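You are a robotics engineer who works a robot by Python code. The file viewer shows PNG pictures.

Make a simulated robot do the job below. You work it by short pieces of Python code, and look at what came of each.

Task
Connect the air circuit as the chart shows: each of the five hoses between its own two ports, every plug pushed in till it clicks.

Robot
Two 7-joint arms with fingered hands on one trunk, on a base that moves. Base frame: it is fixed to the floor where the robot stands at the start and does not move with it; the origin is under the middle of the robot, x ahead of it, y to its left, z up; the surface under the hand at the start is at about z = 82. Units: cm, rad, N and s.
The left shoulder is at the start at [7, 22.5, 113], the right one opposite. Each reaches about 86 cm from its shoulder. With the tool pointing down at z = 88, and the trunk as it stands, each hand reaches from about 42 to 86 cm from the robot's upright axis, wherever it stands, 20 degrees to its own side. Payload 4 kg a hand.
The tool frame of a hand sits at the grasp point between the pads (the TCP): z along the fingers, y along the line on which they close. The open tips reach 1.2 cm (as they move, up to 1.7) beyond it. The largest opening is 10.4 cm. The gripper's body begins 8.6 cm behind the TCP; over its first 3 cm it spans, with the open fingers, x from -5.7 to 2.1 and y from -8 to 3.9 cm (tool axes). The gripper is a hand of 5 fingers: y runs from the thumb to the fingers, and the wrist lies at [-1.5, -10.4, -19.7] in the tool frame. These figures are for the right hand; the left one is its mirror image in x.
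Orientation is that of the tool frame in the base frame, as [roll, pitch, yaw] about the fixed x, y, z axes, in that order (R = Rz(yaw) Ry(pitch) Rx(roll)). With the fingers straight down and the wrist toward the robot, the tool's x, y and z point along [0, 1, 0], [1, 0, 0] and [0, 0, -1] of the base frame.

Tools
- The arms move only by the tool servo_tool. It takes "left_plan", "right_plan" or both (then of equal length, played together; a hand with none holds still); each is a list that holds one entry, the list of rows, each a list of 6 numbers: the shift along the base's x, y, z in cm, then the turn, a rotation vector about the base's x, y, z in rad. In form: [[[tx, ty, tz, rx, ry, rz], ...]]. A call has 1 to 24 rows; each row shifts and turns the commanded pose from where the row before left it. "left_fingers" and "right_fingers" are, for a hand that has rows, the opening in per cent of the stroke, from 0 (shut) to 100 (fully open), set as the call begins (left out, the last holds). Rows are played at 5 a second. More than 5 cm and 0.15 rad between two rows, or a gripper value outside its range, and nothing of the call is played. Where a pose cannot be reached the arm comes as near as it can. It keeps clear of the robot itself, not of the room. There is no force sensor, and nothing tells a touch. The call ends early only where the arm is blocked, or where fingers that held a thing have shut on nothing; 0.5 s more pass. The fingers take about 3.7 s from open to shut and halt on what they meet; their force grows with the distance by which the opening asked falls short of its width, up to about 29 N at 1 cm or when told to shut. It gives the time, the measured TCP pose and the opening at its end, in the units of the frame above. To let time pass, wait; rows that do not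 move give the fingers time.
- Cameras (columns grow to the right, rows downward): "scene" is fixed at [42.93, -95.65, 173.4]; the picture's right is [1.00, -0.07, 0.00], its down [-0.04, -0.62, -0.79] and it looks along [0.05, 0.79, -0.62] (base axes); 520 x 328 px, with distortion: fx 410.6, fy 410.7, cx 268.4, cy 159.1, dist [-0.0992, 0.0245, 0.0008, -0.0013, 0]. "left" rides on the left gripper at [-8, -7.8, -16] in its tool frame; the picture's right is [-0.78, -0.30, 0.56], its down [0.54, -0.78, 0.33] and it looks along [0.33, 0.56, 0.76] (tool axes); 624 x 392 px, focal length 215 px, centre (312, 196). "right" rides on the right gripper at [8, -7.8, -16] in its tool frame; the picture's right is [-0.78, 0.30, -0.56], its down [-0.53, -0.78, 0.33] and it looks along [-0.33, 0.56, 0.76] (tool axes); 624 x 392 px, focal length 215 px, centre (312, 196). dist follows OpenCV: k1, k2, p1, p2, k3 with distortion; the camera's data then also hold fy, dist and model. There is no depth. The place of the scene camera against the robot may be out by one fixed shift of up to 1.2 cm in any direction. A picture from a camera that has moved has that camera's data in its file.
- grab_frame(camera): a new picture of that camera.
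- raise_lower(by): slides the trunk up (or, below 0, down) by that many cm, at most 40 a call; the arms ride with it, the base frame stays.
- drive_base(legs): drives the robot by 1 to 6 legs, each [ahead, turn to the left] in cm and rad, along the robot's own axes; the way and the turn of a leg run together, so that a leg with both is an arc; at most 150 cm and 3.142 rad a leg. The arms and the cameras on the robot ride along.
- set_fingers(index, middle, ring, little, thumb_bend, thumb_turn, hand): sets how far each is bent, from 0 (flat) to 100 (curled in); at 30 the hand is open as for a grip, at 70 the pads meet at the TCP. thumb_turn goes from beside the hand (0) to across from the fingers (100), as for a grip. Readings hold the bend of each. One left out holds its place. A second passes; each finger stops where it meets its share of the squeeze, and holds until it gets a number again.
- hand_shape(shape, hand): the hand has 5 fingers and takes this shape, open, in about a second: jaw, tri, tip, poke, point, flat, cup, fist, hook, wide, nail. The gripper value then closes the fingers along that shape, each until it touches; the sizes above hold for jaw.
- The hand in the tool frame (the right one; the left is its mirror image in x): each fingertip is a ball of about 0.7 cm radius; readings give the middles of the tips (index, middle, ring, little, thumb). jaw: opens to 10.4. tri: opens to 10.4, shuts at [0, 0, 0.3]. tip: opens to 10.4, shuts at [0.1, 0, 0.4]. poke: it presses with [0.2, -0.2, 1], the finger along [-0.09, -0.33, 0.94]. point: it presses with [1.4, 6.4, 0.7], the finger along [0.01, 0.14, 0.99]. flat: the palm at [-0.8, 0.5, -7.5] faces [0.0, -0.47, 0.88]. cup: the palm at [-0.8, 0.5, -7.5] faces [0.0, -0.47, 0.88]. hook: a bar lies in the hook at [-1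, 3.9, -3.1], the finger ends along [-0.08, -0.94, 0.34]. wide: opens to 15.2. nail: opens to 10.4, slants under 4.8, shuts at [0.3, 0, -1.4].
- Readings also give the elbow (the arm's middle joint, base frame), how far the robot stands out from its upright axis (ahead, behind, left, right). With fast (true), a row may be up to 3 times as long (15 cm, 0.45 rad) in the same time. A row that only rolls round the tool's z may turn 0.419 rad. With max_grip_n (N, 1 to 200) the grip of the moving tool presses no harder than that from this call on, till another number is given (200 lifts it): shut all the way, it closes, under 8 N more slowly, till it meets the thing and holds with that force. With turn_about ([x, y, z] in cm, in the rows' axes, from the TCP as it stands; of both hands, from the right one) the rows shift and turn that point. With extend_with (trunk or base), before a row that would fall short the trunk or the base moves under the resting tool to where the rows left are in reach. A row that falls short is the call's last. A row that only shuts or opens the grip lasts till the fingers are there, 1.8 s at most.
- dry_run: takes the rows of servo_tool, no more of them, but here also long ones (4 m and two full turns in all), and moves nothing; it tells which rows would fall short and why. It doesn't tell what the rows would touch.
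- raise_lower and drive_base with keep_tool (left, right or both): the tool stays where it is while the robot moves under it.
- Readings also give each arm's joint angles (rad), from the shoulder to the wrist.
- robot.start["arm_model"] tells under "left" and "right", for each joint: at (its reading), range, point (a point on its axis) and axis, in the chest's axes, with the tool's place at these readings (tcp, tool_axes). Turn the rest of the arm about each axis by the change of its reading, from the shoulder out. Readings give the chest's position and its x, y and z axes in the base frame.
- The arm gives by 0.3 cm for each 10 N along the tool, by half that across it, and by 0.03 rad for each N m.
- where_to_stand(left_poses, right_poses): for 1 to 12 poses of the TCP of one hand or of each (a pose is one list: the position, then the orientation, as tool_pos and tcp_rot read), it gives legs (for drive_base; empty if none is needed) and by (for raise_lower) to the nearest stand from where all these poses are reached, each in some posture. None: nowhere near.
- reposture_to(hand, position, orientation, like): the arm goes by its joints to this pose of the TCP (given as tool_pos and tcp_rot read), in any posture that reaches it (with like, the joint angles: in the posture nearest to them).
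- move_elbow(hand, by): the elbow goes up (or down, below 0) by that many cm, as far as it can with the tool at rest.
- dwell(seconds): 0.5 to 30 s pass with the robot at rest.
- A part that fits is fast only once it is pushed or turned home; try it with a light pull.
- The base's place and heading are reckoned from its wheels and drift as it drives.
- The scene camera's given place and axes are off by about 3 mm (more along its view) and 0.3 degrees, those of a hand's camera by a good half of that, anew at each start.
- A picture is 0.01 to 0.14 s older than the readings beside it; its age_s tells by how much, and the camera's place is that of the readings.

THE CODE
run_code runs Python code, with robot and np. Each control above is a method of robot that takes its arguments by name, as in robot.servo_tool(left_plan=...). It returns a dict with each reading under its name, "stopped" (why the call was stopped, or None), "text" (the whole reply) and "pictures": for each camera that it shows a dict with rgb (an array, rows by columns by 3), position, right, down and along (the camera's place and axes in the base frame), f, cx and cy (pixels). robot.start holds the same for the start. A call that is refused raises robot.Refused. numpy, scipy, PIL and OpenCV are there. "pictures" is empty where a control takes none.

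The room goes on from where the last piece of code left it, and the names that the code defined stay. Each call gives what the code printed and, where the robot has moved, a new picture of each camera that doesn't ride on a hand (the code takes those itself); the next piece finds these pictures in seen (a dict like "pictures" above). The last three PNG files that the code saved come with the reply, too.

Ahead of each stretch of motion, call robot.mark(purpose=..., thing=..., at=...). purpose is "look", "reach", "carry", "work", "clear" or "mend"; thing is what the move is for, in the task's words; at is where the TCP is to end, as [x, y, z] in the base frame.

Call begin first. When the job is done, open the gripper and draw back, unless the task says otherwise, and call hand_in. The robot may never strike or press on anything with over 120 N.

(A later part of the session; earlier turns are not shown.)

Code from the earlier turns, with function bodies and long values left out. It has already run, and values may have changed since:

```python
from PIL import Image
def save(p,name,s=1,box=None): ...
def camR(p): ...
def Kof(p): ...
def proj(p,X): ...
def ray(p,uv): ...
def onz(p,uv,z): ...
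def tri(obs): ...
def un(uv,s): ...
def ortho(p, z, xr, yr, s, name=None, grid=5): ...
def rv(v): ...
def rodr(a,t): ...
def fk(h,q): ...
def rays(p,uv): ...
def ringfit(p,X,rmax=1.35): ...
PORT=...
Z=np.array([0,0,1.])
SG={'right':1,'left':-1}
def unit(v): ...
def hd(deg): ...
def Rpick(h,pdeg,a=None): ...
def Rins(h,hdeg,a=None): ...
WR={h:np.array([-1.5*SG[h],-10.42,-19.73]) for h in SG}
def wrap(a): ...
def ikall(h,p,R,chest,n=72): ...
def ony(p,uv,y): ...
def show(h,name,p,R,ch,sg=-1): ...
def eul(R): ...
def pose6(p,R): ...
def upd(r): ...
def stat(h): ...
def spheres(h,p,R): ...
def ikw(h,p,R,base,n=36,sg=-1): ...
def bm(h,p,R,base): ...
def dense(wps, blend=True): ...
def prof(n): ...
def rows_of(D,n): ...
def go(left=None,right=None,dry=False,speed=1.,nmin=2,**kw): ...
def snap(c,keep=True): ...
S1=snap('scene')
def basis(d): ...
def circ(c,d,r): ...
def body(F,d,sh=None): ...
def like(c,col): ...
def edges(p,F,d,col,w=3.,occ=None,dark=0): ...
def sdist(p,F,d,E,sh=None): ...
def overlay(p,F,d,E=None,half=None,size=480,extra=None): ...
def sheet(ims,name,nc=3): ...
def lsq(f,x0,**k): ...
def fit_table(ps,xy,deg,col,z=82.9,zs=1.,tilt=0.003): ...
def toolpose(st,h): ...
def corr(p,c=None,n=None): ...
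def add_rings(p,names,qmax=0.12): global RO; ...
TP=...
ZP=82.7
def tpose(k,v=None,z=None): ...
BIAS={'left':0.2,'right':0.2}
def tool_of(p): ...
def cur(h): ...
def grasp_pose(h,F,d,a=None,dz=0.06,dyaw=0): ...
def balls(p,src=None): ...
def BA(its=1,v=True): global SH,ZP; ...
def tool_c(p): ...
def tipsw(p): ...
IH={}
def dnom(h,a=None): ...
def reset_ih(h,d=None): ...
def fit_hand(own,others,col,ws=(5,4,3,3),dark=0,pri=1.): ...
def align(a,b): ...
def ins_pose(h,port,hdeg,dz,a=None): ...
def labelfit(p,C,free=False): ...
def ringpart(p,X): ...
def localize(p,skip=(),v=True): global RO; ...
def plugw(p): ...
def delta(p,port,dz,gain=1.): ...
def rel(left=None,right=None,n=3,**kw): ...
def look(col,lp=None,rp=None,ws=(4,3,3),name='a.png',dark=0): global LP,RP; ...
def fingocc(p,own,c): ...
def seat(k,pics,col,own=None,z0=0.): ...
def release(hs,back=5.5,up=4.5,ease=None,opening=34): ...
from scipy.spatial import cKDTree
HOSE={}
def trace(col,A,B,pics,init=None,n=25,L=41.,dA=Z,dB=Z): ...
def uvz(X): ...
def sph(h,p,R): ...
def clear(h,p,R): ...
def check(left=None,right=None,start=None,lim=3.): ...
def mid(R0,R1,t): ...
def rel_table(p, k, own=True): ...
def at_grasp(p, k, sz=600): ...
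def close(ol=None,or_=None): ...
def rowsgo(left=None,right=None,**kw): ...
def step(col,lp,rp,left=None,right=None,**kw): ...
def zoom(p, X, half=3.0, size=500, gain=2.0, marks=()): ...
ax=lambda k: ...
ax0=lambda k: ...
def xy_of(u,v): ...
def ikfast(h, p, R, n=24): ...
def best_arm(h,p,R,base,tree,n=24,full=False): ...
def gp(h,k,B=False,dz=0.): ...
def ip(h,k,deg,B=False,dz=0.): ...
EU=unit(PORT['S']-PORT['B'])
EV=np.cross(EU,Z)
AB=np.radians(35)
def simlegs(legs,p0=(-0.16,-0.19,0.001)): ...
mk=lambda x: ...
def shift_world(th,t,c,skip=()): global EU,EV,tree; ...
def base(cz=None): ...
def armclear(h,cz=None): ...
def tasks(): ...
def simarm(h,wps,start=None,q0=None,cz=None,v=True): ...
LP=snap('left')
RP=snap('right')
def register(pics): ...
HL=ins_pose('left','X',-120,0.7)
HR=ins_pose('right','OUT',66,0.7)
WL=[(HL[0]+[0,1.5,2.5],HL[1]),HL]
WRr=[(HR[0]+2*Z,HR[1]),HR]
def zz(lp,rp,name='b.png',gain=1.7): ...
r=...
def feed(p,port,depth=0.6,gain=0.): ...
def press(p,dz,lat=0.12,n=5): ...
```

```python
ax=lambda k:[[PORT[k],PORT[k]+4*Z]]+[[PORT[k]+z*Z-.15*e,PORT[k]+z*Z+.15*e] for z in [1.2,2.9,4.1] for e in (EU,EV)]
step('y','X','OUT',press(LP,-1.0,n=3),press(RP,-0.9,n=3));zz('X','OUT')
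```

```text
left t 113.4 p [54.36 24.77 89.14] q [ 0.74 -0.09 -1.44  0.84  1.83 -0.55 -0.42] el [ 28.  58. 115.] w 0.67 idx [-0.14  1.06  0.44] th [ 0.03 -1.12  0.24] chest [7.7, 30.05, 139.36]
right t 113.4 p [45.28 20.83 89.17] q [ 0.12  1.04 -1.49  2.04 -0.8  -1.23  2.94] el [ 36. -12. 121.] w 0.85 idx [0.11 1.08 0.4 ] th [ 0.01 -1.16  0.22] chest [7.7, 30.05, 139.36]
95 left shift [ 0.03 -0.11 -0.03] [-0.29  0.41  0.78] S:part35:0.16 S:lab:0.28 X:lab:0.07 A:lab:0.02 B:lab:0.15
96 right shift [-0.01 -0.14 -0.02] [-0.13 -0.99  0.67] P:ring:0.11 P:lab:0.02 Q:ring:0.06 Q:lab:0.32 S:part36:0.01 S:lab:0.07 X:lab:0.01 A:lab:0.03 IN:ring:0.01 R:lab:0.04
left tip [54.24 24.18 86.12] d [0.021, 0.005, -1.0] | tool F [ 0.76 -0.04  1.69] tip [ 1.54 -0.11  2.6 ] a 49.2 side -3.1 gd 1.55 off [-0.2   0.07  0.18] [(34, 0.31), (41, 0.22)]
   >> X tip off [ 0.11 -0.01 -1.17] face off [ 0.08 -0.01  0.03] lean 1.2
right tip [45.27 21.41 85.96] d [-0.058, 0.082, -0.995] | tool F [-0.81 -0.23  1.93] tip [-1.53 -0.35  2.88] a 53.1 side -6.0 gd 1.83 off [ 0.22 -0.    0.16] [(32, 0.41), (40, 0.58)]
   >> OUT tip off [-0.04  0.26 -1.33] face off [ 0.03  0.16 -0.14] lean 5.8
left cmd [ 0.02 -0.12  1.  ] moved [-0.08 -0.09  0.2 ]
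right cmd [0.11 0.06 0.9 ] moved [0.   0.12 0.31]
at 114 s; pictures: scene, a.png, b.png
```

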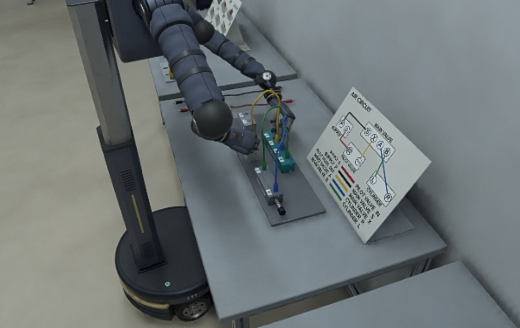

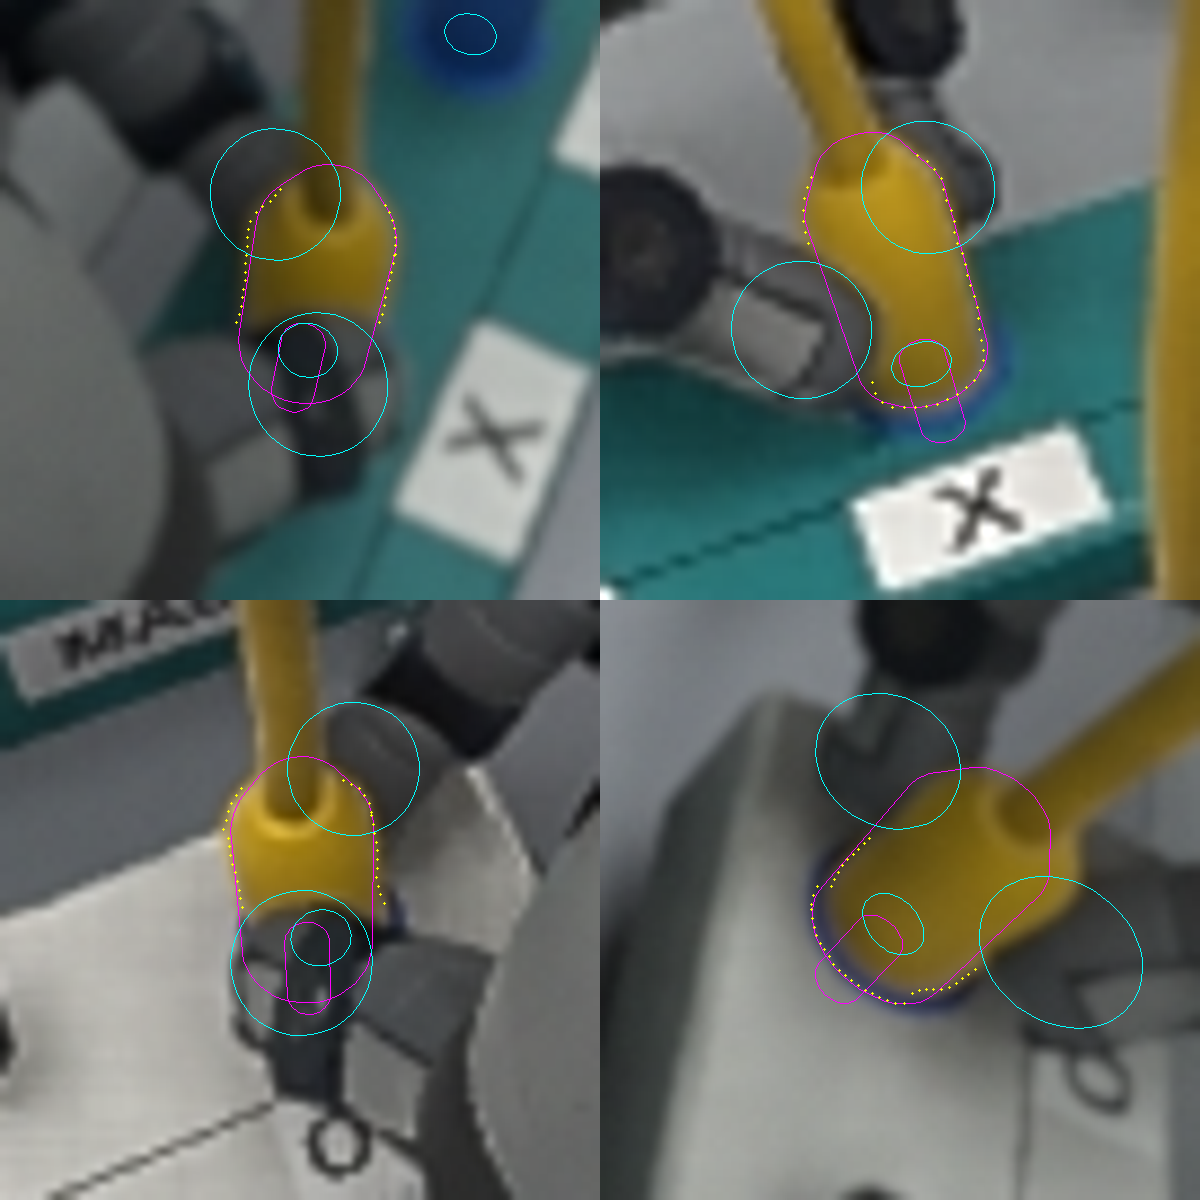

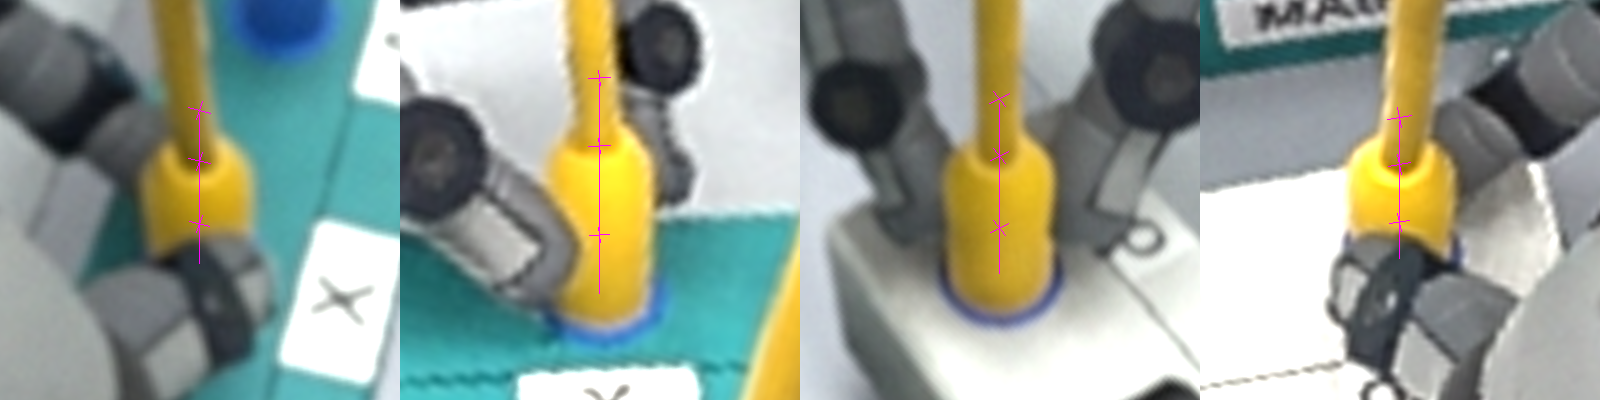

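```python
robot.mark(purpose='clear',thing='yellow hose',at=[56.5,28.5,93.5])
release(['left','right'],back=4,up=4,ease={'right':-0.3,'left':-0.3},opening=31)
LP=localize(snap('left'));RP=localize(snap('right'));SP=snap('scene');zz('X','OUT','a.png')
sheet([Image.fromarray(p['rgb']).resize((1092,686),Image.BICUBIC) for p in [LP,RP]],'b.png',1);save(SP,'c.png',5,(130,50,330,240))
HOSE['y']=trace('y',PORT['X']+3*Z,PORT['OUT']+3*Z,[LP,RP,SP]);tree=cKDTree(np.concatenate(list(HOSE.values())))
print({k:[*v[:2].round(2).tolist(),round(float(np.degrees(v[2])),1)] for k,v in TP.items()})
T=tasks()
for k in ['R_ii','Rin_ii','K_ii','Kin_ii']:
    for cz in [131,135,139]:
        print(k,cz,[best_arm(h,*ps,base(cz),tree,36,True) for h,ps in T[k]])
    print('    ',[{a:(round(v[0],1),v[1]) for a,v in clear(h,*ps).items() if v[0]<3} for h,ps in T[k]])
```

```text
left t 115.8 p [56.08 28.36 93.14] q [ 0.83  0.01 -1.43  0.97  1.81 -0.6  -0.32] el [ 28.  61. 117.] w 3.23 idx [0.   2.36 0.38] th [-0.09 -2.51  0.31] chest [7.68, 30.03, 139.38]
right t 115.8 p [43.68 17.05 92.97] q [ 0.05  1.19 -1.5   2.18 -0.86 -1.25  2.99] el [ 35. -15. 125.] w 3.4 idx [-0.03  2.34  0.46] th [ 0.08 -2.5   0.29] chest [7.68, 30.03, 139.38]
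97 left shift [ 0.04 -0.14 -0.03] [-0.99 -0.16  0.31] S:part36:0.23 S:lab:0.18 X:lab:0.12 A:lab:0.05 B:lab:0.09 IN:part27:0.06 L:lab:0.14 R:lab:0.03
98 right shift [-0.02  0.03  0.04] [-0.18 -0.62  0.11] P:ring:0.03 P:lab:0.03 Q:ring:0.05 Q:lab:0.25 S:ring:0.12 S:lab:0.04 X:lab:0.04 A:lab:0.03 B:lab:0.08 IN:ring:0.03 R:lab:0.08
y len 41.4 res 0.11 [[54.1, 24.2, 90.3], [54.2, 24.3, 93.7], [54.4, 24.3, 97.2], [54.7, 24.2, 100.6], [54.5, 24.0, 104.1], [53.0, 23.7, 107.1], [50.1, 22.9, 108.4], [47.2, 21.9, 107.1], [45.5, 21.3, 104.1], [45.1, 21.1, 100.7], [45.3, 21.1, 97.3], [45.3, 21.4, 93.8], [45.3, 21.1, 90.3]]
{'g1': [31.59, 17.22, 94.8], 'g2': [41.09, -27.36, -70.5], 'b1': [24.47, 14.0, 120.8], 'b2': [47.17, -25.63, -65.9], 'y1': [78.69, 29.34, -71.3], 'r2': [62.56, 60.48, 7.0], 'r1': [16.94, 55.45, 182.5], 'k1': [14.18, 62.03, 186.5], 'k2': [58.23, 72.7, 13.9], 'y2': [64.29, 72.78, 108.0]}
R_ii 131 [(0.79, 14, [0.6, 0.4, -1.0, 1.1, 1.7, -0.6, -2.2], [18.0, 72.0, 107.0]), (0.53, 6, [0.5, 0.1, -1.5, 1.6, 1.0, -0.8, 0.2], [38.0, 16.0, 102.0])]
R_ii 135 [(0.59, 17, [0.5, 0.3, -0.6, 1.0, 1.5, -0.7, -2.4], [18.0, 67.0, 108.0]), (0.51, 8, [0.5, 0.1, -1.6, 1.5, 1.1, -0.6, 0.2], [39.0, 17.0, 107.0])]
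R_ii 139 [(0.34, 22, [0.5, 0.1, -0.5, 0.7, 1.6, -0.8, -2.7], [20.0, 64.0, 111.0]), (0.47, 10, [0.5, 0.1, -1.6, 1.3, 1.2, -0.5, -0.0], [37.0, 18.0, 110.0])]
     [{'table': (-0.1, 'itip')}, {'table': (-0.2, 'itip')}]
Rin_ii 131 [(0.59, 13, [-0.0, 0.2, -0.6, 1.9, 0.6, -0.9, 0.5], [3.0, 59.0, 99.0]), (0.24, 13, [-0.8, -0.0, -0.1, 2.3, 0.7, -0.5, -2.0], [1.0, 3.0, 107.0])]
Rin_ii 135 [(0.71, 13, [0.0, 0.3, -0.7, 1.8, 0.6, -0.7, 0.5], [4.0, 62.0, 103.0]), (0.38, 14, [0.7, 0.8, -2.2, 2.1, -0.9, -1.2, 0.8], [45.0, -4.0, 117.0])]
Rin_ii 139 [(0.84, 13, [0.2, 0.4, -1.0, 1.7, 0.5, -0.5, 0.8], [7.0, 68.0, 109.0]), (0.53, 14, [0.5, 0.9, -1.9, 2.0, -1.0, -1.1, 0.7], [41.0, -6.0, 118.0])]
     [{'box': (0.6, 'ttip')}, {'box': (-0.2, 'ttip')}]
K_ii 131 [(0.67, 22, [0.5, 0.5, -0.6, 1.1, 1.6, -0.7, -2.3], [13.0, 73.0, 106.0]), (0.29, 5, [0.6, -0.1, -1.6, 1.3, 1.1, -0.7, 0.2], [37.0, 24.0, 104.0])]
K_ii 135 [(0.49, 22, [0.4, 0.4, -0.4, 0.9, 1.6, -0.8, -2.5], [14.0, 70.0, 108.0]), (0.26, 6, [0.6, -0.1, -1.7, 1.2, 1.3, -0.6, 0.0], [37.0, 25.0, 109.0])]
K_ii 139 [(0.27, 22, [0.5, 0.3, -0.3, 0.7, 1.6, -0.9, -2.7], [17.0, 68.0, 112.0]), (0.19, 4, [0.6, -0.2, -1.8, 1.0, 1.6, -0.4, -0.2], [36.0, 27.0, 113.0])]
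     [{'table': (-0.1, 'itip')}, {'table': (-0.2, 'itip')}]
Kin_ii 131 [(0.37, 13, [1.0, -0.0, -1.6, 0.9, 2.2, -0.9, -0.5], [32.0, 61.0, 114.0]), (0.54, 10, [0.0, 0.1, -1.2, 1.9, -1.0, -1.4, 0.1], [25.0, 10.0, 98.0])]
Kin_ii 135 [(0.29, 13, [1.0, -0.1, -1.6, 0.7, 2.2, -0.9, -0.7], [32.0, 58.0, 116.0]), (0.58, 12, [0.1, 0.2, -1.3, 1.7, -0.9, -1.4, 0.3], [28.0, 10.0, 102.0])]
Kin_ii 139 [(0.14, 12, [0.9, -0.3, -1.6, 0.3, 2.3, -1.0, -0.9], [32.0, 53.0, 119.0]), (0.59, 13, [0.2, 0.2, -1.4, 1.6, -0.9, -1.4, 0.4], [30.0, 10.0, 107.0])]
     [{'box': (0.5, 'itip'), 'hose y': (1.7, 'itip')}, {'box': (0.6, 'itip')}]
at 116 s; pictures: scene, a.png, b.png, c.png
```

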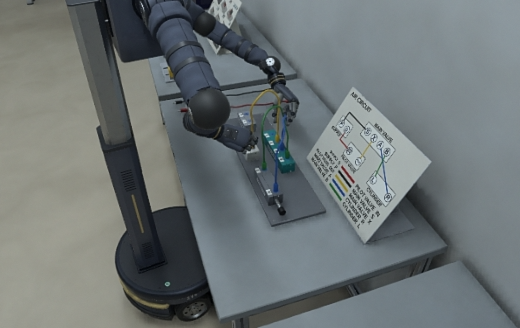

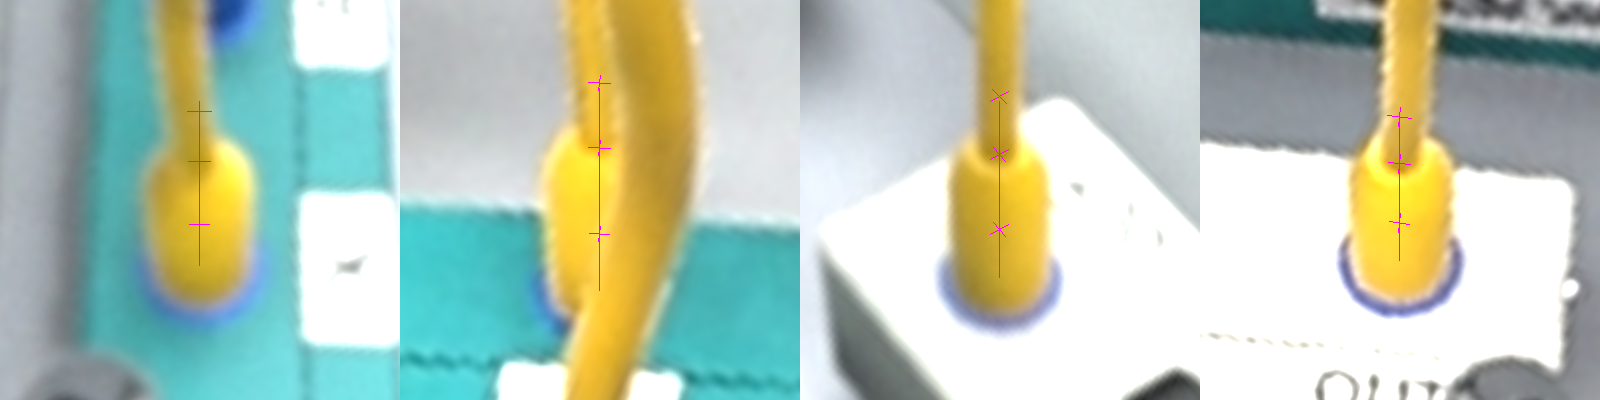

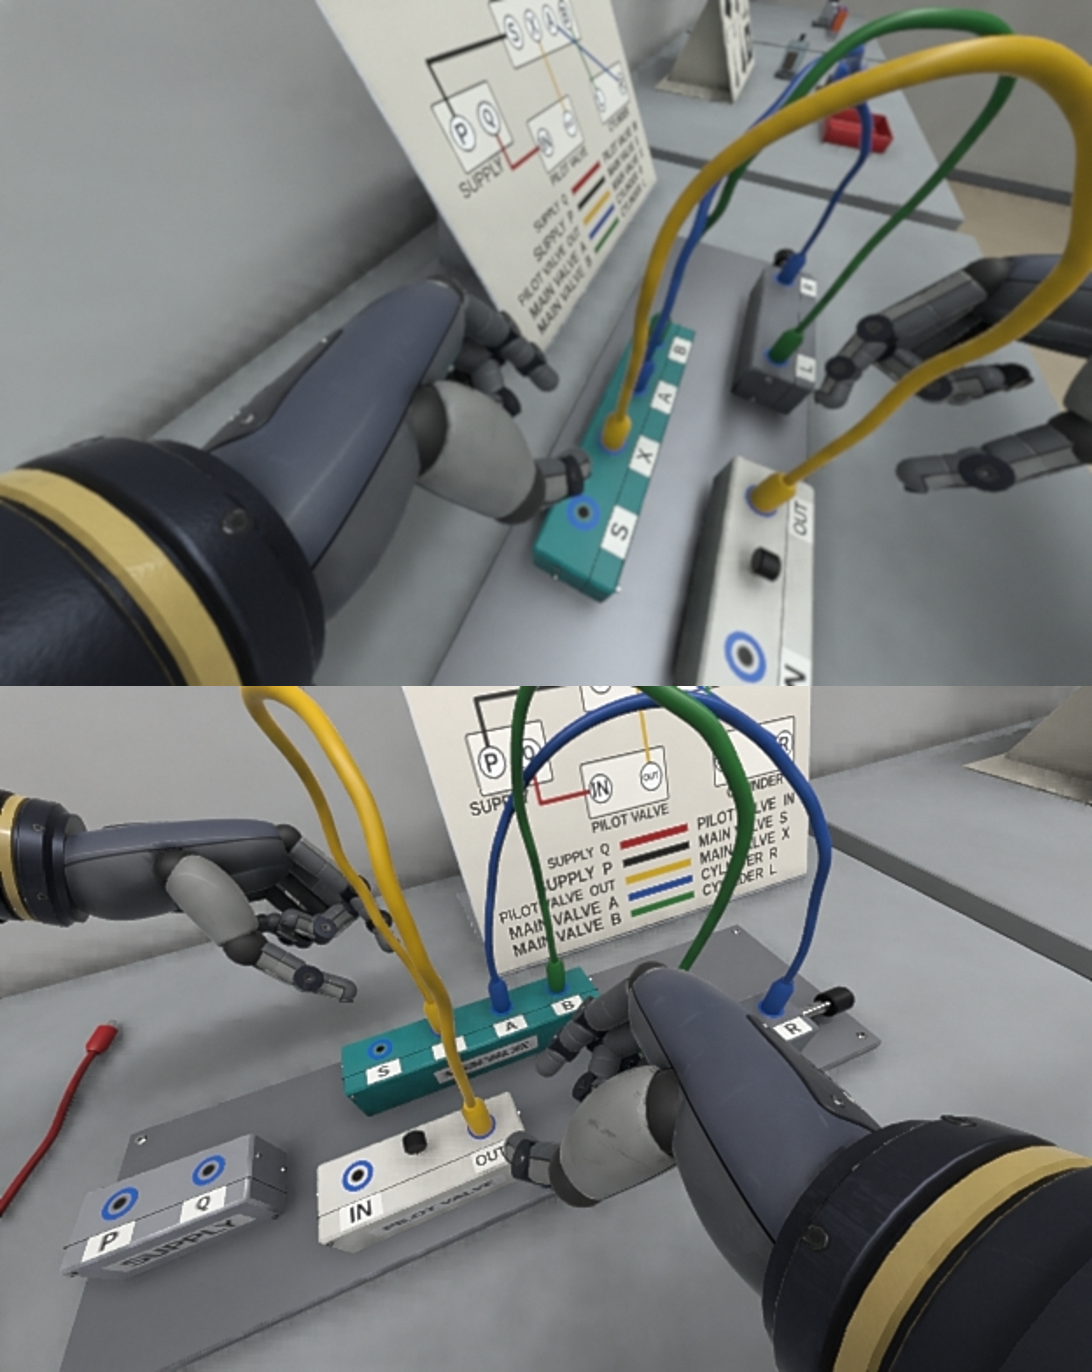

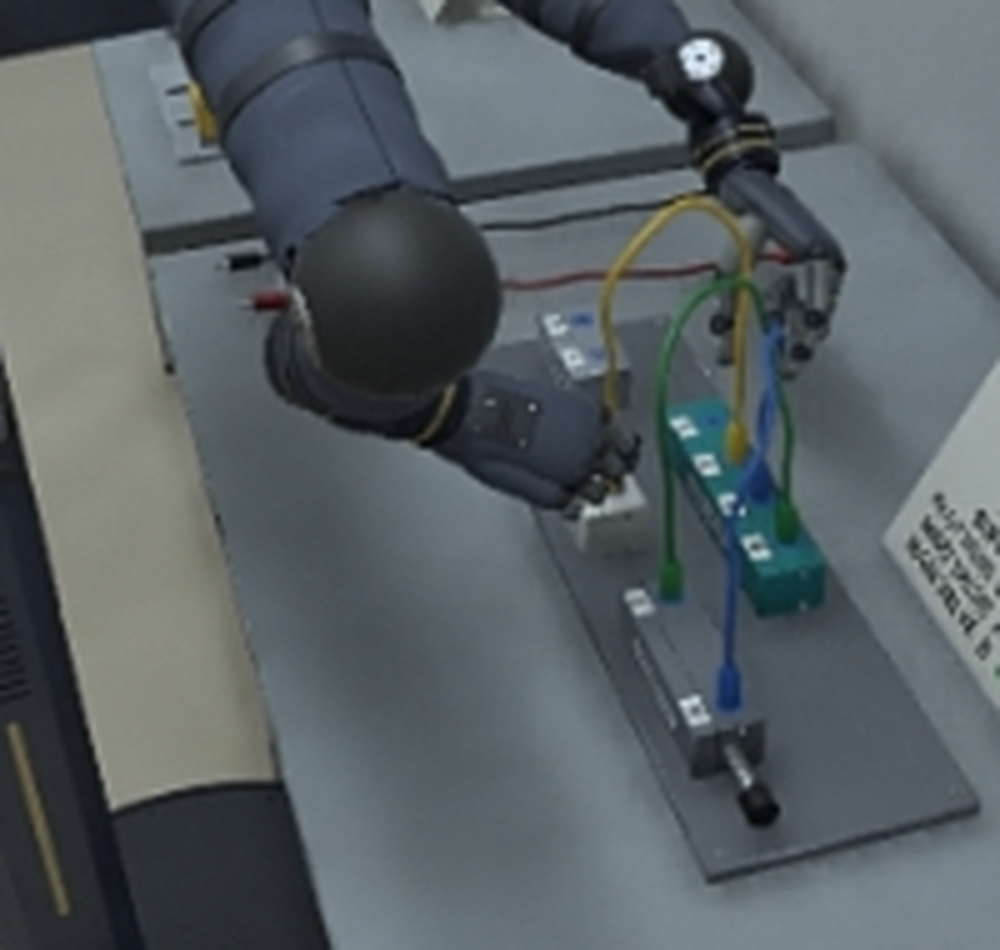

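```python
BIAS.update(left=0.0,right=0.15)
print(onz(corr(S1),un((551,330),3),ZP),onz(corr(S1),un((537,307),3),ZP))
ortho(corr(S1),ZP,(10,30),(48,70),40,'a.png',2)
pl,Rl=cur('left');pr,Rr=cur('right');GL=gp('left','r2');GR=gp('right','r1',1)
WL=[([57,42,98],mid(Rl,GL[1],.3)),([61,57,94],mid(Rl,GL[1],.85)),(GL[0]+6*Z,GL[1])]
WRr=[([37,22,95],mid(Rr,GR[1],.2)),([27,42,95],mid(Rr,GR[1],.7)),([19,53.5,92],mid(Rr,GR[1],.95)),(GR[0]+5*Z,GR[1])]
check(WL+[GL],WRr+[GR],None,4);ql=simarm('left',WL+[GL]);qr=simarm('right',WRr+[GR]);r=go(WL+[GL],WRr+[GR],dry=True)
RB=lambda d:Rins('right',d+180,np.pi-AB)
def red_carry(pl,Rl,pr,Rr):
    UL=Rins('left',187);UR=RB(2)
    A=[(pl+[-0.5,0,4],mid(Rl,UL,.06)),([57,58,94],mid(Rl,UL,.55)),([51,56,98],Rins('left',-150,np.radians(58))),([46,50,98],Rins('left',-110)),([44,43,95.5],Rins('left',-85))]
    B=[(pr+[0.5,0,4],mid(Rr,UR,.06)),([22,52,94],mid(Rr,UR,.55)),([29,44,98],mid(Rr,UR,.9)),([36,35,98],RB(-10)),([41,29,95.5],RB(-18))]
    return A,B
A,B=red_carry(*GL,*GR);A=A+[ip('left','Q',-80)];B=B+[ip('right','IN',-20,1)]
check(A,B,{'left':GL,'right':GR},4);simarm('left',A,GL,ql);simarm('right',B,GR,qr)
```

```text
[16.93 55.54 82.76] [14.2  62.11 82.76]
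clear: left table -0.1 itip @1.00; left hose y 3.6 itip @0.00; right table -0.2 itip @1.00; right hose g 2.7 ipip @0.00; right hose y 2.2 itip @0.08
left arm-hose 22.2 @0.00 el [ 28.  61. 117.] | end el [ 21.  67. 114.] q [ 0.62  0.24 -0.92  0.69  2.02 -0.61 -2.74] | min elbow z 114 margin 0.26 err 0.000
right arm-hose 10.6 @0.73 el [ 52.  13. 124.] | end el [ 44.  27. 119.] q [ 0.95 -0.14 -2.34  1.28 -0.15 -0.01  2.02] | min elbow z 119 margin 0.02 err 0.000
19 every row is in reach
left fingertips at the last pose, as now bent (base frame): [[62.7, 58.0, 82.6], [59.1, 60.3, 86.6], [59.6, 60.7, 88.4], [59.8, 60.8, 89.7], [62.0, 62.8, 82.6]]
right fingertips at the last pose, as now bent (base frame): [[17.0, 57.7, 82.7], [20.8, 55.2, 86.4], [22.6, 55.0, 86.2], [23.9, 54.9, 86.0], [17.3, 52.9, 82.8]]
clear: left table -0.1 itip @0.00; left box 0.6 ttip @1.00; right table -0.2 itip @0.00; right box 0.1 ttip @1.00; both hands 2.5 ttip/ipip @1.00
left arm-hose 32.6 @1.00 el [  8.  69. 110.] | end el [  8.  69. 110.] q [ 0.24  0.47 -1.12  1.69  0.24 -0.46  1.21] | min elbow z 110 margin 0.26 err 0.000
right arm-hose 9.8 @1.00 el [ 49.  15. 119.] | end el [ 49.  15. 119.] q [ 0.95  0.26 -2.56  1.92 -0.31 -1.89  1.31] | min elbow z 117 margin 0.00 err 0.095
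at 116 s; pictures: scene, a.png
```

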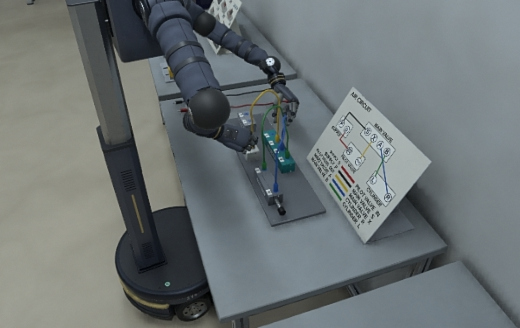

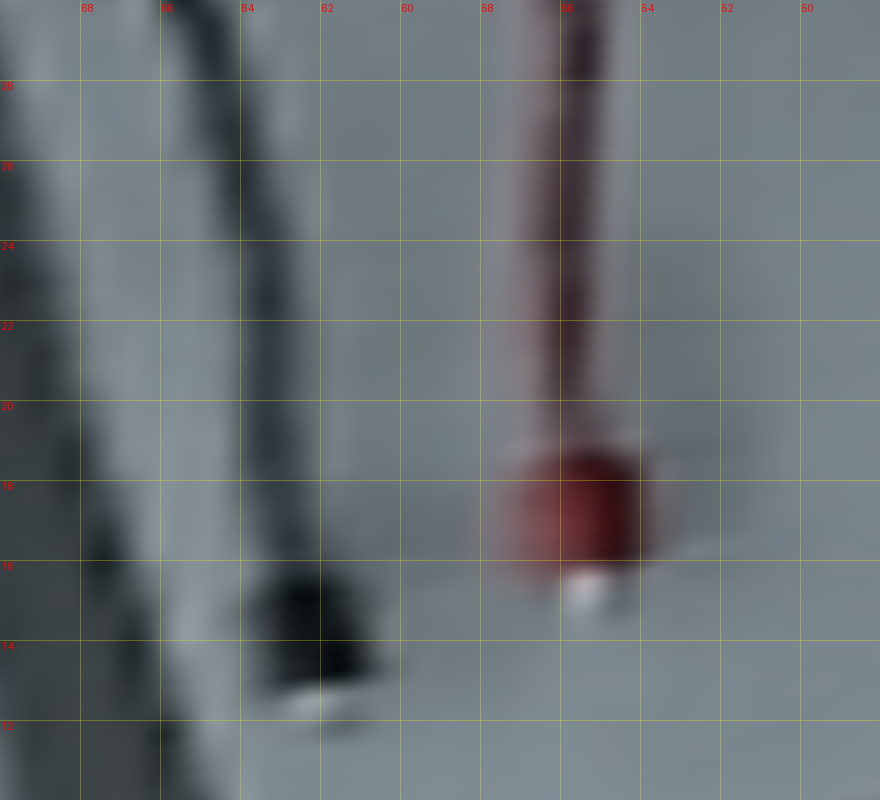

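```python
def swivels(h,pose=None,cz=None):
    b=base(cz);Rb=rodr(Z,b[2]);o=np.array([b[0],b[1],b[3]]);p,R=pose or cur(h);m,q,E,W,S=ikfast(h,Rb.T@(p-o),Rb.T@R,36)
    return [(m[i],q[i],Rb@E[i]+o) for i in range(36) if m[i]>0 and (-SG[h]*E[i,1]>20 or E[i,0]>24)]
for m,q,e in swivels('right'):
    print('--- start',round(m,2),e.round(0));q1=simarm('right',WRr+[GR],q0=q);simarm('right',B,GR,q1)
```

```text
--- start 0.24 [  0.   1. 118.]
right arm-hose 15.3 @0.60 el [ 23.  -6. 111.] | end el [ 29.  16. 107.] q [ 0.22  0.02 -1.21  1.28  0.99 -0.79 -0.26] | min elbow z 107 margin 0.13 err 0.000
right arm-hose 15.8 @0.03 el [ 30.  15. 107.] | end el [ 33.  -4. 112.] q [ 0.14  0.65 -1.51  1.92 -0.95 -1.36  0.62] | min elbow z 107 margin 0.33 err 0.000
--- start 0.01 [ 46.  -8. 126.]
right arm-hose 13.8 @1.00 el [ 44.  28. 120.] | end el [ 44.  28. 120.] q [ 0.98 -0.17 -2.39  1.28 -1.36 -0.05 -2.99] | min elbow z 120 margin 0.00 err 0.862
right arm-hose 13.8 @0.00 el [ 44.  28. 120.] | end el [ 45.  36. 138.] q [ 1.56 -0.4  -2.57  2.04  0.83 -1.57 -3.  ] | min elbow z 120 margin 0.00 err 1.784
--- start 0.05 [ 34. -16. 125.]
right arm-hose 9.6 @0.75 el [ 49.  11. 120.] | end el [ 44.  27. 119.] q [ 0.95 -0.13 -2.33  1.28  0.31 -0.01  1.56] | min elbow z 119 margin 0.05 err 0.000
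right arm-hose 9.8 @1.00 el [ 49.  15. 119.] | end el [ 49.  15. 119.] q [ 0.95  0.26 -2.56  1.92 -0.31 -1.89  1.31] | min elbow z 117 margin 0.00 err 0.044
--- start 0.17 [ 29. -17. 124.]
right arm-hose 9.0 @0.80 el [ 48.  13. 118.] | end el [ 44.  27. 119.] q [ 0.94 -0.13 -2.33  1.28  0.71 -0.01  1.16] | min elbow z 117 margin 0.17 err 0.000
right arm-hose 9.9 @0.80 el [ 47.  14. 117.] | end el [ 49.  14. 119.] q [ 0.94  0.27 -2.55  1.92 -0.32 -1.88  1.3 ] | min elbow z 117 margin 0.01 err 0.000
--- start 0.28 [ 25. -17. 124.]
right arm-hose 8.8 @0.81 el [ 47.  13. 117.] | end el [ 44.  27. 119.] q [ 0.94 -0.13 -2.32  1.28  0.92 -0.01  0.93] | min elbow z 116 margin 0.24 err 0.000
right arm-hose 9.6 @0.80 el [ 47.  13. 117.] | end el [ 48.  13. 119.] q [ 0.92  0.31 -2.51  1.92 -0.37 -1.87  1.25] | min elbow z 117 margin 0.02 err 0.000
--- start 0.33 [ 20. -17. 123.]
right arm-hose 8.7 @0.85 el [ 46.  16. 117.] | end el [ 44.  27. 119.] q [ 0.94 -0.12 -2.32  1.28  1.08 -0.02  0.78] | min elbow z 115 margin 0.24 err 0.000
right arm-hose 9.1 @0.23 el [ 44.  20. 116.] | end el [ 48.  11. 118.] q [ 0.88  0.36 -2.45  1.92 -0.43 -1.84  1.19] | min elbow z 116 margin 0.04 err 0.000
--- start 0.3 [ 15. -15. 122.]
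right arm-hose 8.5 @0.85 el [ 46.  16. 116.] | end el [ 44.  27. 119.] q [ 0.93 -0.12 -2.3   1.28  1.23 -0.03  0.62] | min elbow z 114 margin 0.24 err 0.000
right arm-hose 8.8 @0.11 el [ 44.  20. 115.] | end el [ 47.   9. 118.] q [ 0.83  0.4  -2.39  1.92 -0.48 -1.81  1.13] | min elbow z 115 margin 0.05 err 0.000
--- start 0.25 [ 11. -13. 121.]
right arm-hose 8.4 @0.86 el [ 45.  16. 116.] | end el [ 44.  25. 118.] q [ 0.9  -0.09 -2.24  1.28  1.41 -0.08  0.36] | min elbow z 114 margin 0.21 err 0.000
right arm-hose 8.7 @0.09 el [ 43.  20. 115.] | end el [ 47.   8. 117.] q [ 0.81  0.43 -2.35  1.92 -0.52 -1.8   1.09] | min elbow z 114 margin 0.06 err 0.018
--- start 0.23 [  8. -10. 120.]
right arm-hose 8.3 @0.90 el [ 44.  18. 115.] | end el [ 42.  22. 115.] q [ 0.76 -0.   -2.02  1.28  1.38 -0.24  0.18] | min elbow z 113 margin 0.17 err 0.000
right arm-hose 8.6 @0.06 el [ 43.  20. 114.] | end el [ 46.   7. 117.] q [ 0.77  0.46 -2.3   1.92 -0.55 -1.77  1.05] | min elbow z 113 margin 0.08 err 0.000
--- start 0.22 [  4.  -7. 119.]
right arm-hose 8.6 @0.93 el [ 41.  18. 113.] | end el [ 40.  19. 112.] q [ 0.62  0.05 -1.8   1.28  1.28 -0.4   0.05] | min elbow z 112 margin 0.15 err 0.000
right arm-hose 8.8 @0.04 el [ 41.  19. 112.] | end el [ 44.   4. 116.] q [ 0.65  0.54 -2.14  1.92 -0.66 -1.69  0.93] | min elbow z 112 margin 0.14 err 0.000
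--- start 0.23 [  2.  -3. 118.]
right arm-hose 10.9 @0.90 el [ 37.  14. 110.] | end el [ 35.  17. 109.] q [ 0.43  0.07 -1.52  1.28  1.15 -0.59 -0.09] | min elbow z 109 margin 0.13 err 0.000
right arm-hose 11.2 @0.04 el [ 36.  16. 110.] | end el [ 40.  -0. 114.] q [ 0.44  0.62 -1.88  1.92 -0.8  -1.55  0.78] | min elbow z 109 margin 0.30 err 0.000
at 116 s; pictures: none, as the robot has not moved
```

```python
robot.mark(purpose='reach',thing='red hose plugs',at=[float(x) for x in GR[0]])
r=go(WL,WRr,speed=0.9);armclear('right')
LP=snap('left');RP=snap('right');SP=snap('scene');LPa,RPa=LP,RP
xl,i1=rel_table(LP,'r2');xr,i2=rel_table(RP,'r1');sheet(i1+i2,'a.png');save(SP,'c.png',4,(110,0,380,220))
sheet([Image.fromarray(p['rgb']).resize((936,588),Image.BICUBIC) for p in [LP,RP]],'b.png',1)
t=np.linspace(0,1,12)[:,None];pr,Rr=cur('right');Ww=pr+Rr@WR['right']
print([(round(float(m),2),e.round(0).tolist(),round(float(tree.query(e*(1-t)+Ww*t)[0].min()),1)) for m,q,e in swivels('right')])
```

```text
left err [ 0.07  0.11 -0.24] [-0.001, 0.0, 0.003]
left t 120.4 p [62.07 60.52 88.76] q [ 0.66  0.42 -1.08  1.04  1.9  -0.5  -2.38] el [ 19.  72. 116.] w 3.2 idx [0.   2.36 0.38] th [-0.09 -2.51  0.31] chest [7.83, 30.08, 139.43]
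right err [-0.2  -0.09  0.12] [0.003, 0.001, -0.001]
right t 120.4 p [17.25 55.38 88.18] q [ 1.05 -0.08 -2.29  1.5   0.34 -0.13  1.56] el [ 47.  27. 122.] w 3.4 idx [-0.03  2.34  0.46] th [ 0.08 -2.5   0.29] chest [7.83, 30.08, 139.43]
right elbow [ 46.6  26.4 122. ] upper 14.5 fore 13.9
r c [62.38 60.52 82.76] deg 5.9 tilt -0.0 [(61, -0.22, 0.16)]
   was [62.56 60.48] 7.0
r c [17.07 55.1  82.76] deg 186.2 tilt -0.0 [(31, -0.0, 0.09)]
   was [16.94 55.45] 182.5
[(0.14, [46.0, 30.0, 125.0], 17.3), (0.26, [46.0, 27.0, 123.0], 14.6), (0.37, [46.0, 25.0, 120.0], 12.0), (0.43, [45.0, 22.0, 118.0], 9.8), (0.47, [44.0, 20.0, 115.0], 8.7), (0.5, [42.0, 18.0, 113.0], 8.5), (0.52, [39.0, 17.0, 111.0], 9.5), (0.52, [36.0, 16.0, 110.0], 11.2), (0.5, [33.0, 15.0, 108.0], 13.4), (0.46, [30.0, 15.0, 107.0], 15.9), (0.41, [26.0, 15.0, 107.0], 18.2)]
at 120 s; pictures: scene, a.png, c.png, b.png
```

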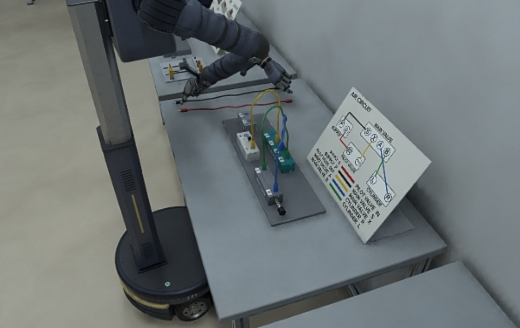

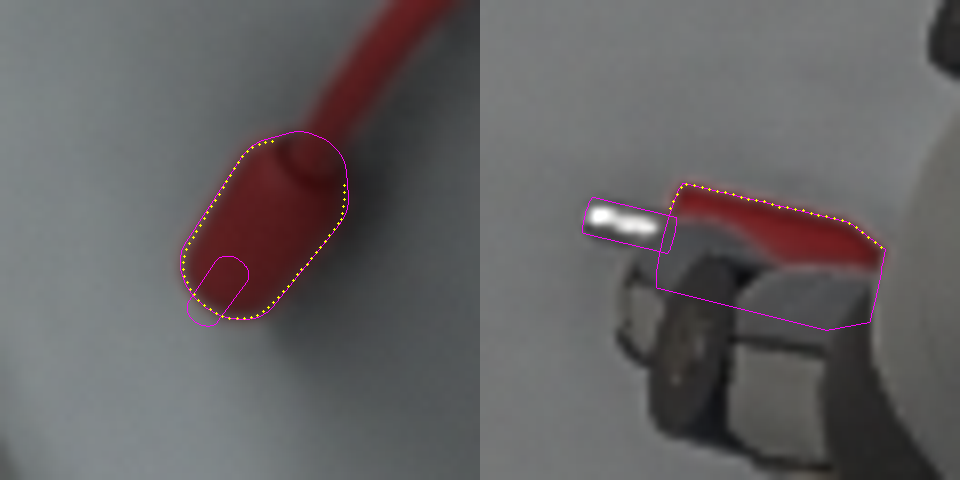

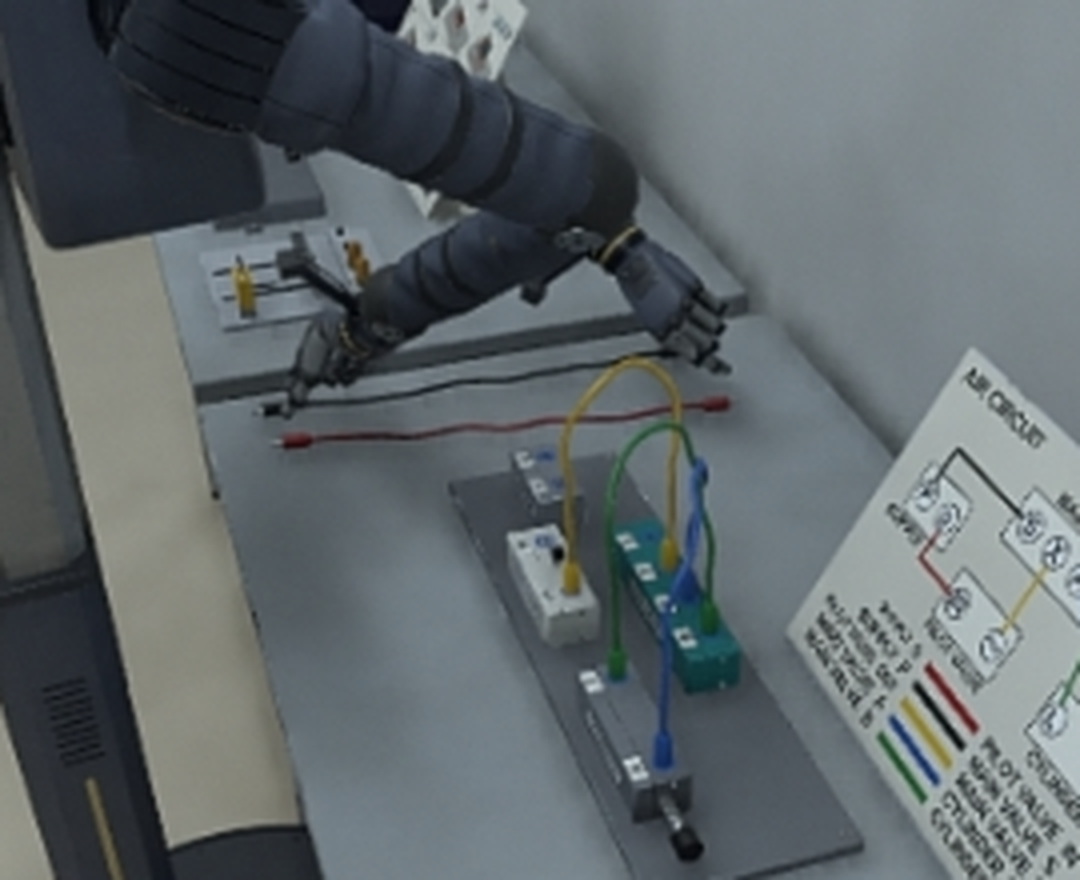

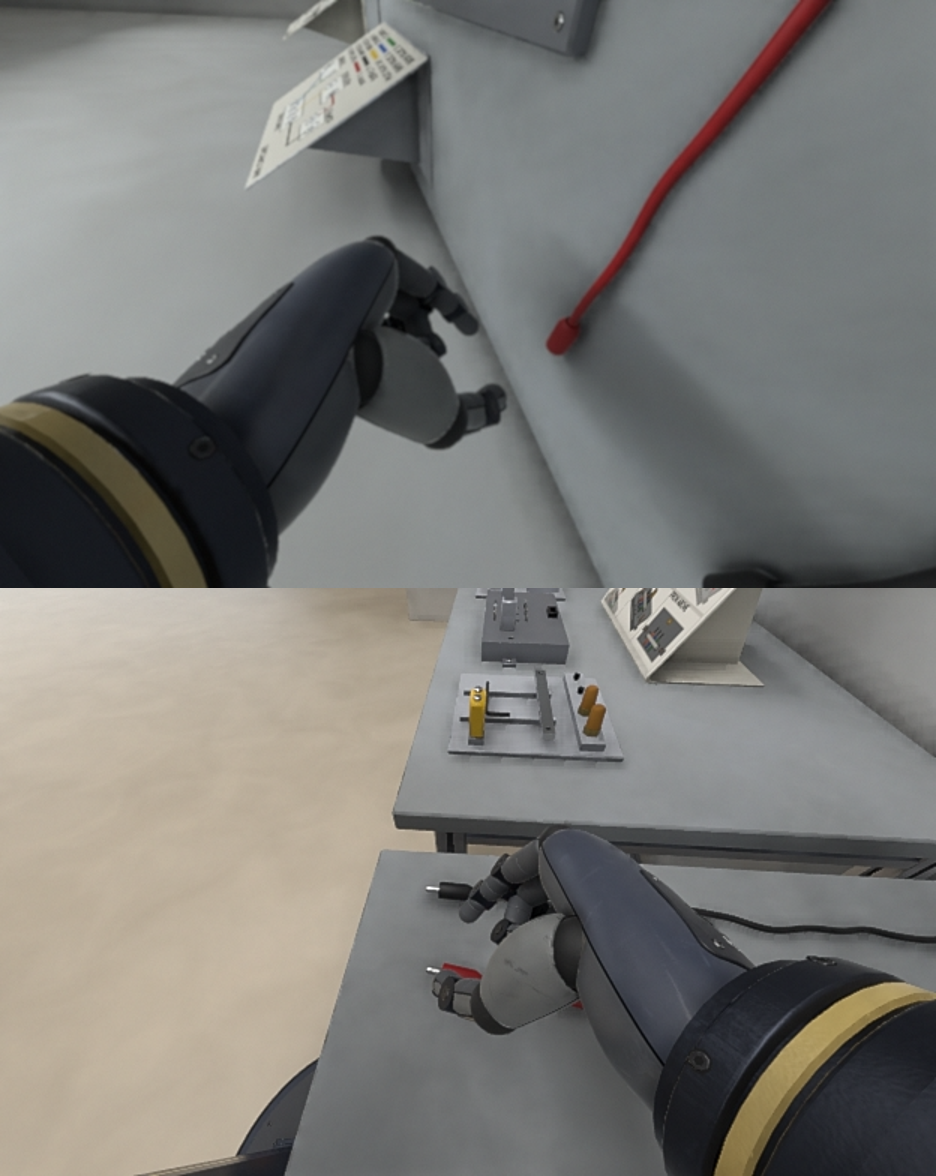

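```python
x,i1=fit_table([corr(RPa)],TP['k1'][:2]+[0.1,-.3],195,'k',z=ZP,zs=.003);xk1=x
TP['r2']=(xl[[0,1,3]]*.5+TP['r2']*.5);TP['r1']=xr[[0,1,3]]
r=upd(robot.move_elbow(hand='right',by=-13.5));stat('right');armclear('right')
GL=gp('left','r2',dz=0.03);GR=gp('right','r1',1,dz=0.06)
r=go([GL],[GR],nmin=5);armclear('right')
LP=snap('left');RP=snap('right');ol,i3=at_grasp(LP,'r2');or_,i4=at_grasp(RP,'r1');sheet([i3,i4],'a.png');sheet(i1,'b.png')
```

```text
k c [14.   61.97 82.76] deg 194.3 tilt 0.0 [(47, -0.08, 0.35)]
right t 122.5 p [17.25 55.37 88.16] q [ 0.35  0.12 -1.38  1.5   0.96 -0.77  0.04] el [ 34.  15. 109.] w 3.4 idx [-0.03  2.34  0.46] th [ 0.08 -2.5   0.29] chest [7.76, 30.09, 139.52]
right elbow [ 34.1  14.6 108.7] upper 14.0 fore 12.7
left err [-0.16 -0.16 -0.04] [-0.003, 0.001, -0.007]
left t 123.9 p [61.74 60.28 82.99] q [ 0.61  0.25 -0.91  0.71  2.   -0.62 -2.73] el [ 21.  67. 114.] w 3.22 idx [0.   2.36 0.38] th [-0.09 -2.51  0.31] chest [7.69, 29.94, 139.36]
right err [-0.18  0.31  0.11] [0.002, 0.001, 0.001]
right t 123.9 p [17.39 55.47 83.22] q [ 0.36  0.05 -1.41  1.26  1.15 -0.71 -0.23] el [ 34.  17. 109.] w 3.46 idx [-0.03  2.34  0.46] th [ 0.13 -2.54  0.26] chest [7.69, 29.94, 139.36]
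right elbow [ 33.5  16.8 108.6] upper 13.6 fore 12.8
left plug minus pinch [ 0.18  0.04 -0.18] 59
right plug minus pinch [ 0.05 -0.27 -0.21] 83
at 124 s; pictures: scene, a.png, b.png
```

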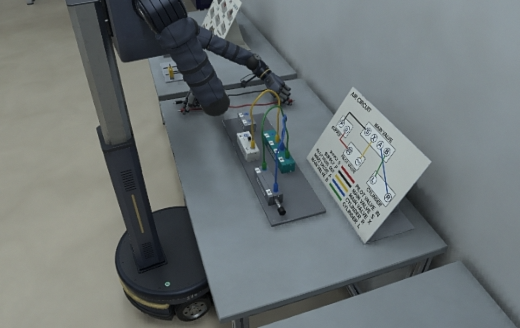

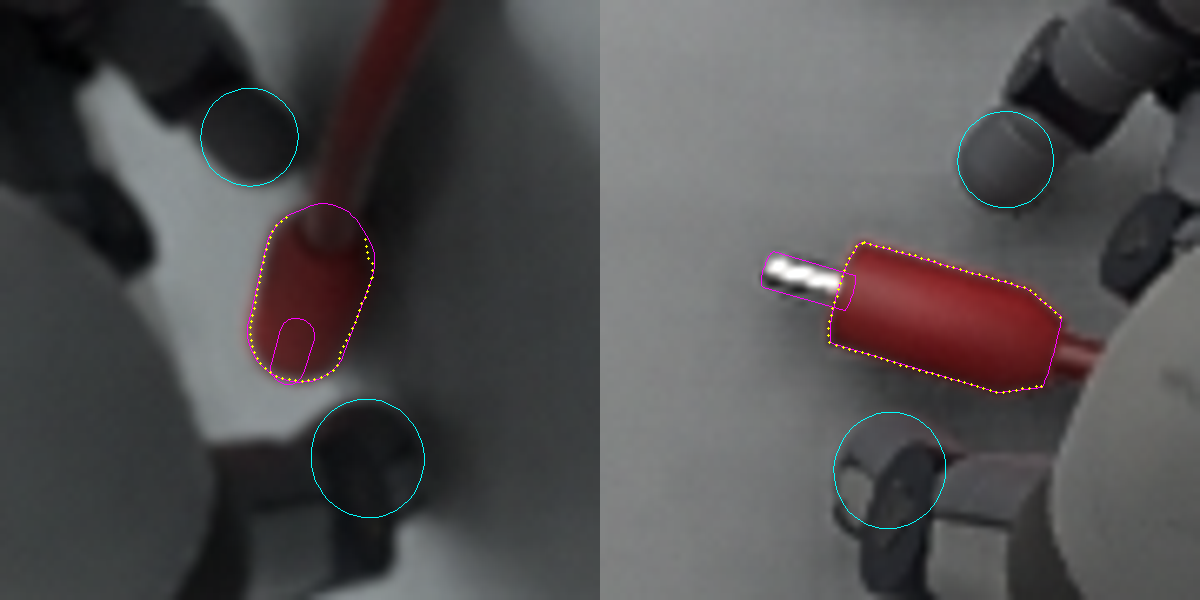

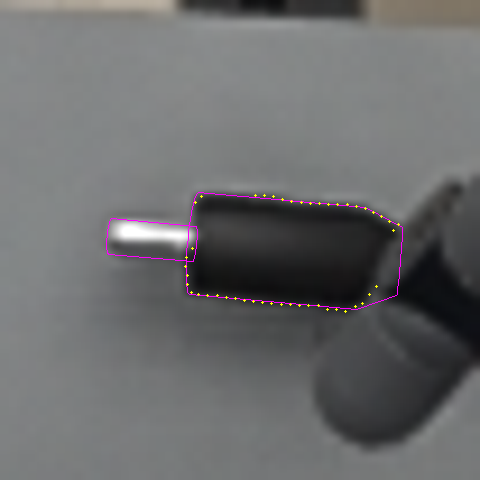

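```python
close([0.17,0.04,-0.15],[0.03,-0.2,-0.14]);reset_ih('right',np.array([np.cos(AB),0,np.sin(AB)]))
LP=snap('left');RP=snap('right')
sheet([overlay(corr(LP),*tpose('r2'),extra=balls(corr(LP),LP),half=45,size=600),overlay(corr(RP),*tpose('r1'),extra=balls(corr(RP),RP),half=45,size=600)],'a.png')
WL,WRr=red_carry(*cur('left'),*cur('right'));A=WL+[ip('left','Q',-80)];B=WRr+[ip('right','IN',-20,1)]
check(A,B,None,4);simarm('left',A);simarm('right',B);r=go(A,B,dry=True)
DL=dense([cur('left')]+WL);DR=dense([cur('right')]+WRr)
for i in range(0,400,40):
    a=DL[1][i]+DL[2][i].apply(IH['left'][0]-3*IH['left'][1]);b=DR[1][i]+DR[2][i].apply(IH['right'][0]-3*IH['right'][1]);e=unit(a-b)
    print(i,np.linalg.norm(a-b).round(1),np.degrees(np.arccos(DL[2][i].apply(IH['left'][1])@e)).round(0),np.degrees(np.arccos(-DR[2][i].apply(IH['right'][1])@e)).round(0),end=' | ')
```

```text
right t 125.4 p [17.59 55.4  83.09] q [ 0.36  0.05 -1.41  1.26  1.16 -0.7  -0.24] el [ 34.  17. 109.] w 1.42 idx [0.32 1.06 0.32] th [ 0.17 -1.24  0.07] chest [7.64, 29.89, 139.35]
left t 125.4 p [61.97 60.2  83.06] q [ 0.61  0.23 -0.9   0.69  2.   -0.63 -2.75] el [ 21.  67. 113.] w 0.67 idx [-0.11  0.99  0.53] th [-0.07 -1.32  0.2 ] chest [7.64, 29.89, 139.35]
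clear: left table -0.1 ttip @0.00; left box 0.6 ttip @1.00; right table -0.1 itip @0.00; right box 0.1 ttip @1.00; both hands 2.5 ttip/ipip @1.00
left arm-hose 32.6 @1.00 el [  7.  68. 110.] | end el [  7.  68. 110.] q [ 0.23  0.46 -1.1   1.69  0.26 -0.46  1.17] | min elbow z 110 margin 0.24 err 0.000
right arm-hose 12.2 @0.05 el [ 35.  16. 109.] | end el [ 38.  -1. 113.] q [ 0.35  0.64 -1.77  1.92 -0.85 -1.5   0.73] | min elbow z 108 margin 0.33 err 0.000
25 every row is in reach
left fingertips at the last pose, as now bent (base frame): [[46.1, 38.5, 88.6], [43.9, 42.5, 92.1], [43.3, 44.3, 91.5], [43.0, 45.5, 91.2], [43.7, 38.4, 88.7]]
right fingertips at the last pose, as now bent (base frame): [[43.7, 29.3, 88.4], [39.1, 29.8, 92.8], [39.5, 29.3, 94.5], [39.7, 29.1, 95.8], [42.8, 27.3, 88.5]]
0 42.2 1.0 1.0 | 40 39.9 14.0 10.0 | 80 37.4 31.0 20.0 | 120 35.1 48.0 31.0 | 160 32.3 61.0 43.0 | 200 28.4 74.0 55.0 | 240 24.6 85.0 67.0 | 280 20.9 85.0 81.0 | 320 17.9 89.0 87.0 | 360 15.6 89.0 91.0 |
at 125 s; pictures: scene, a.png
```

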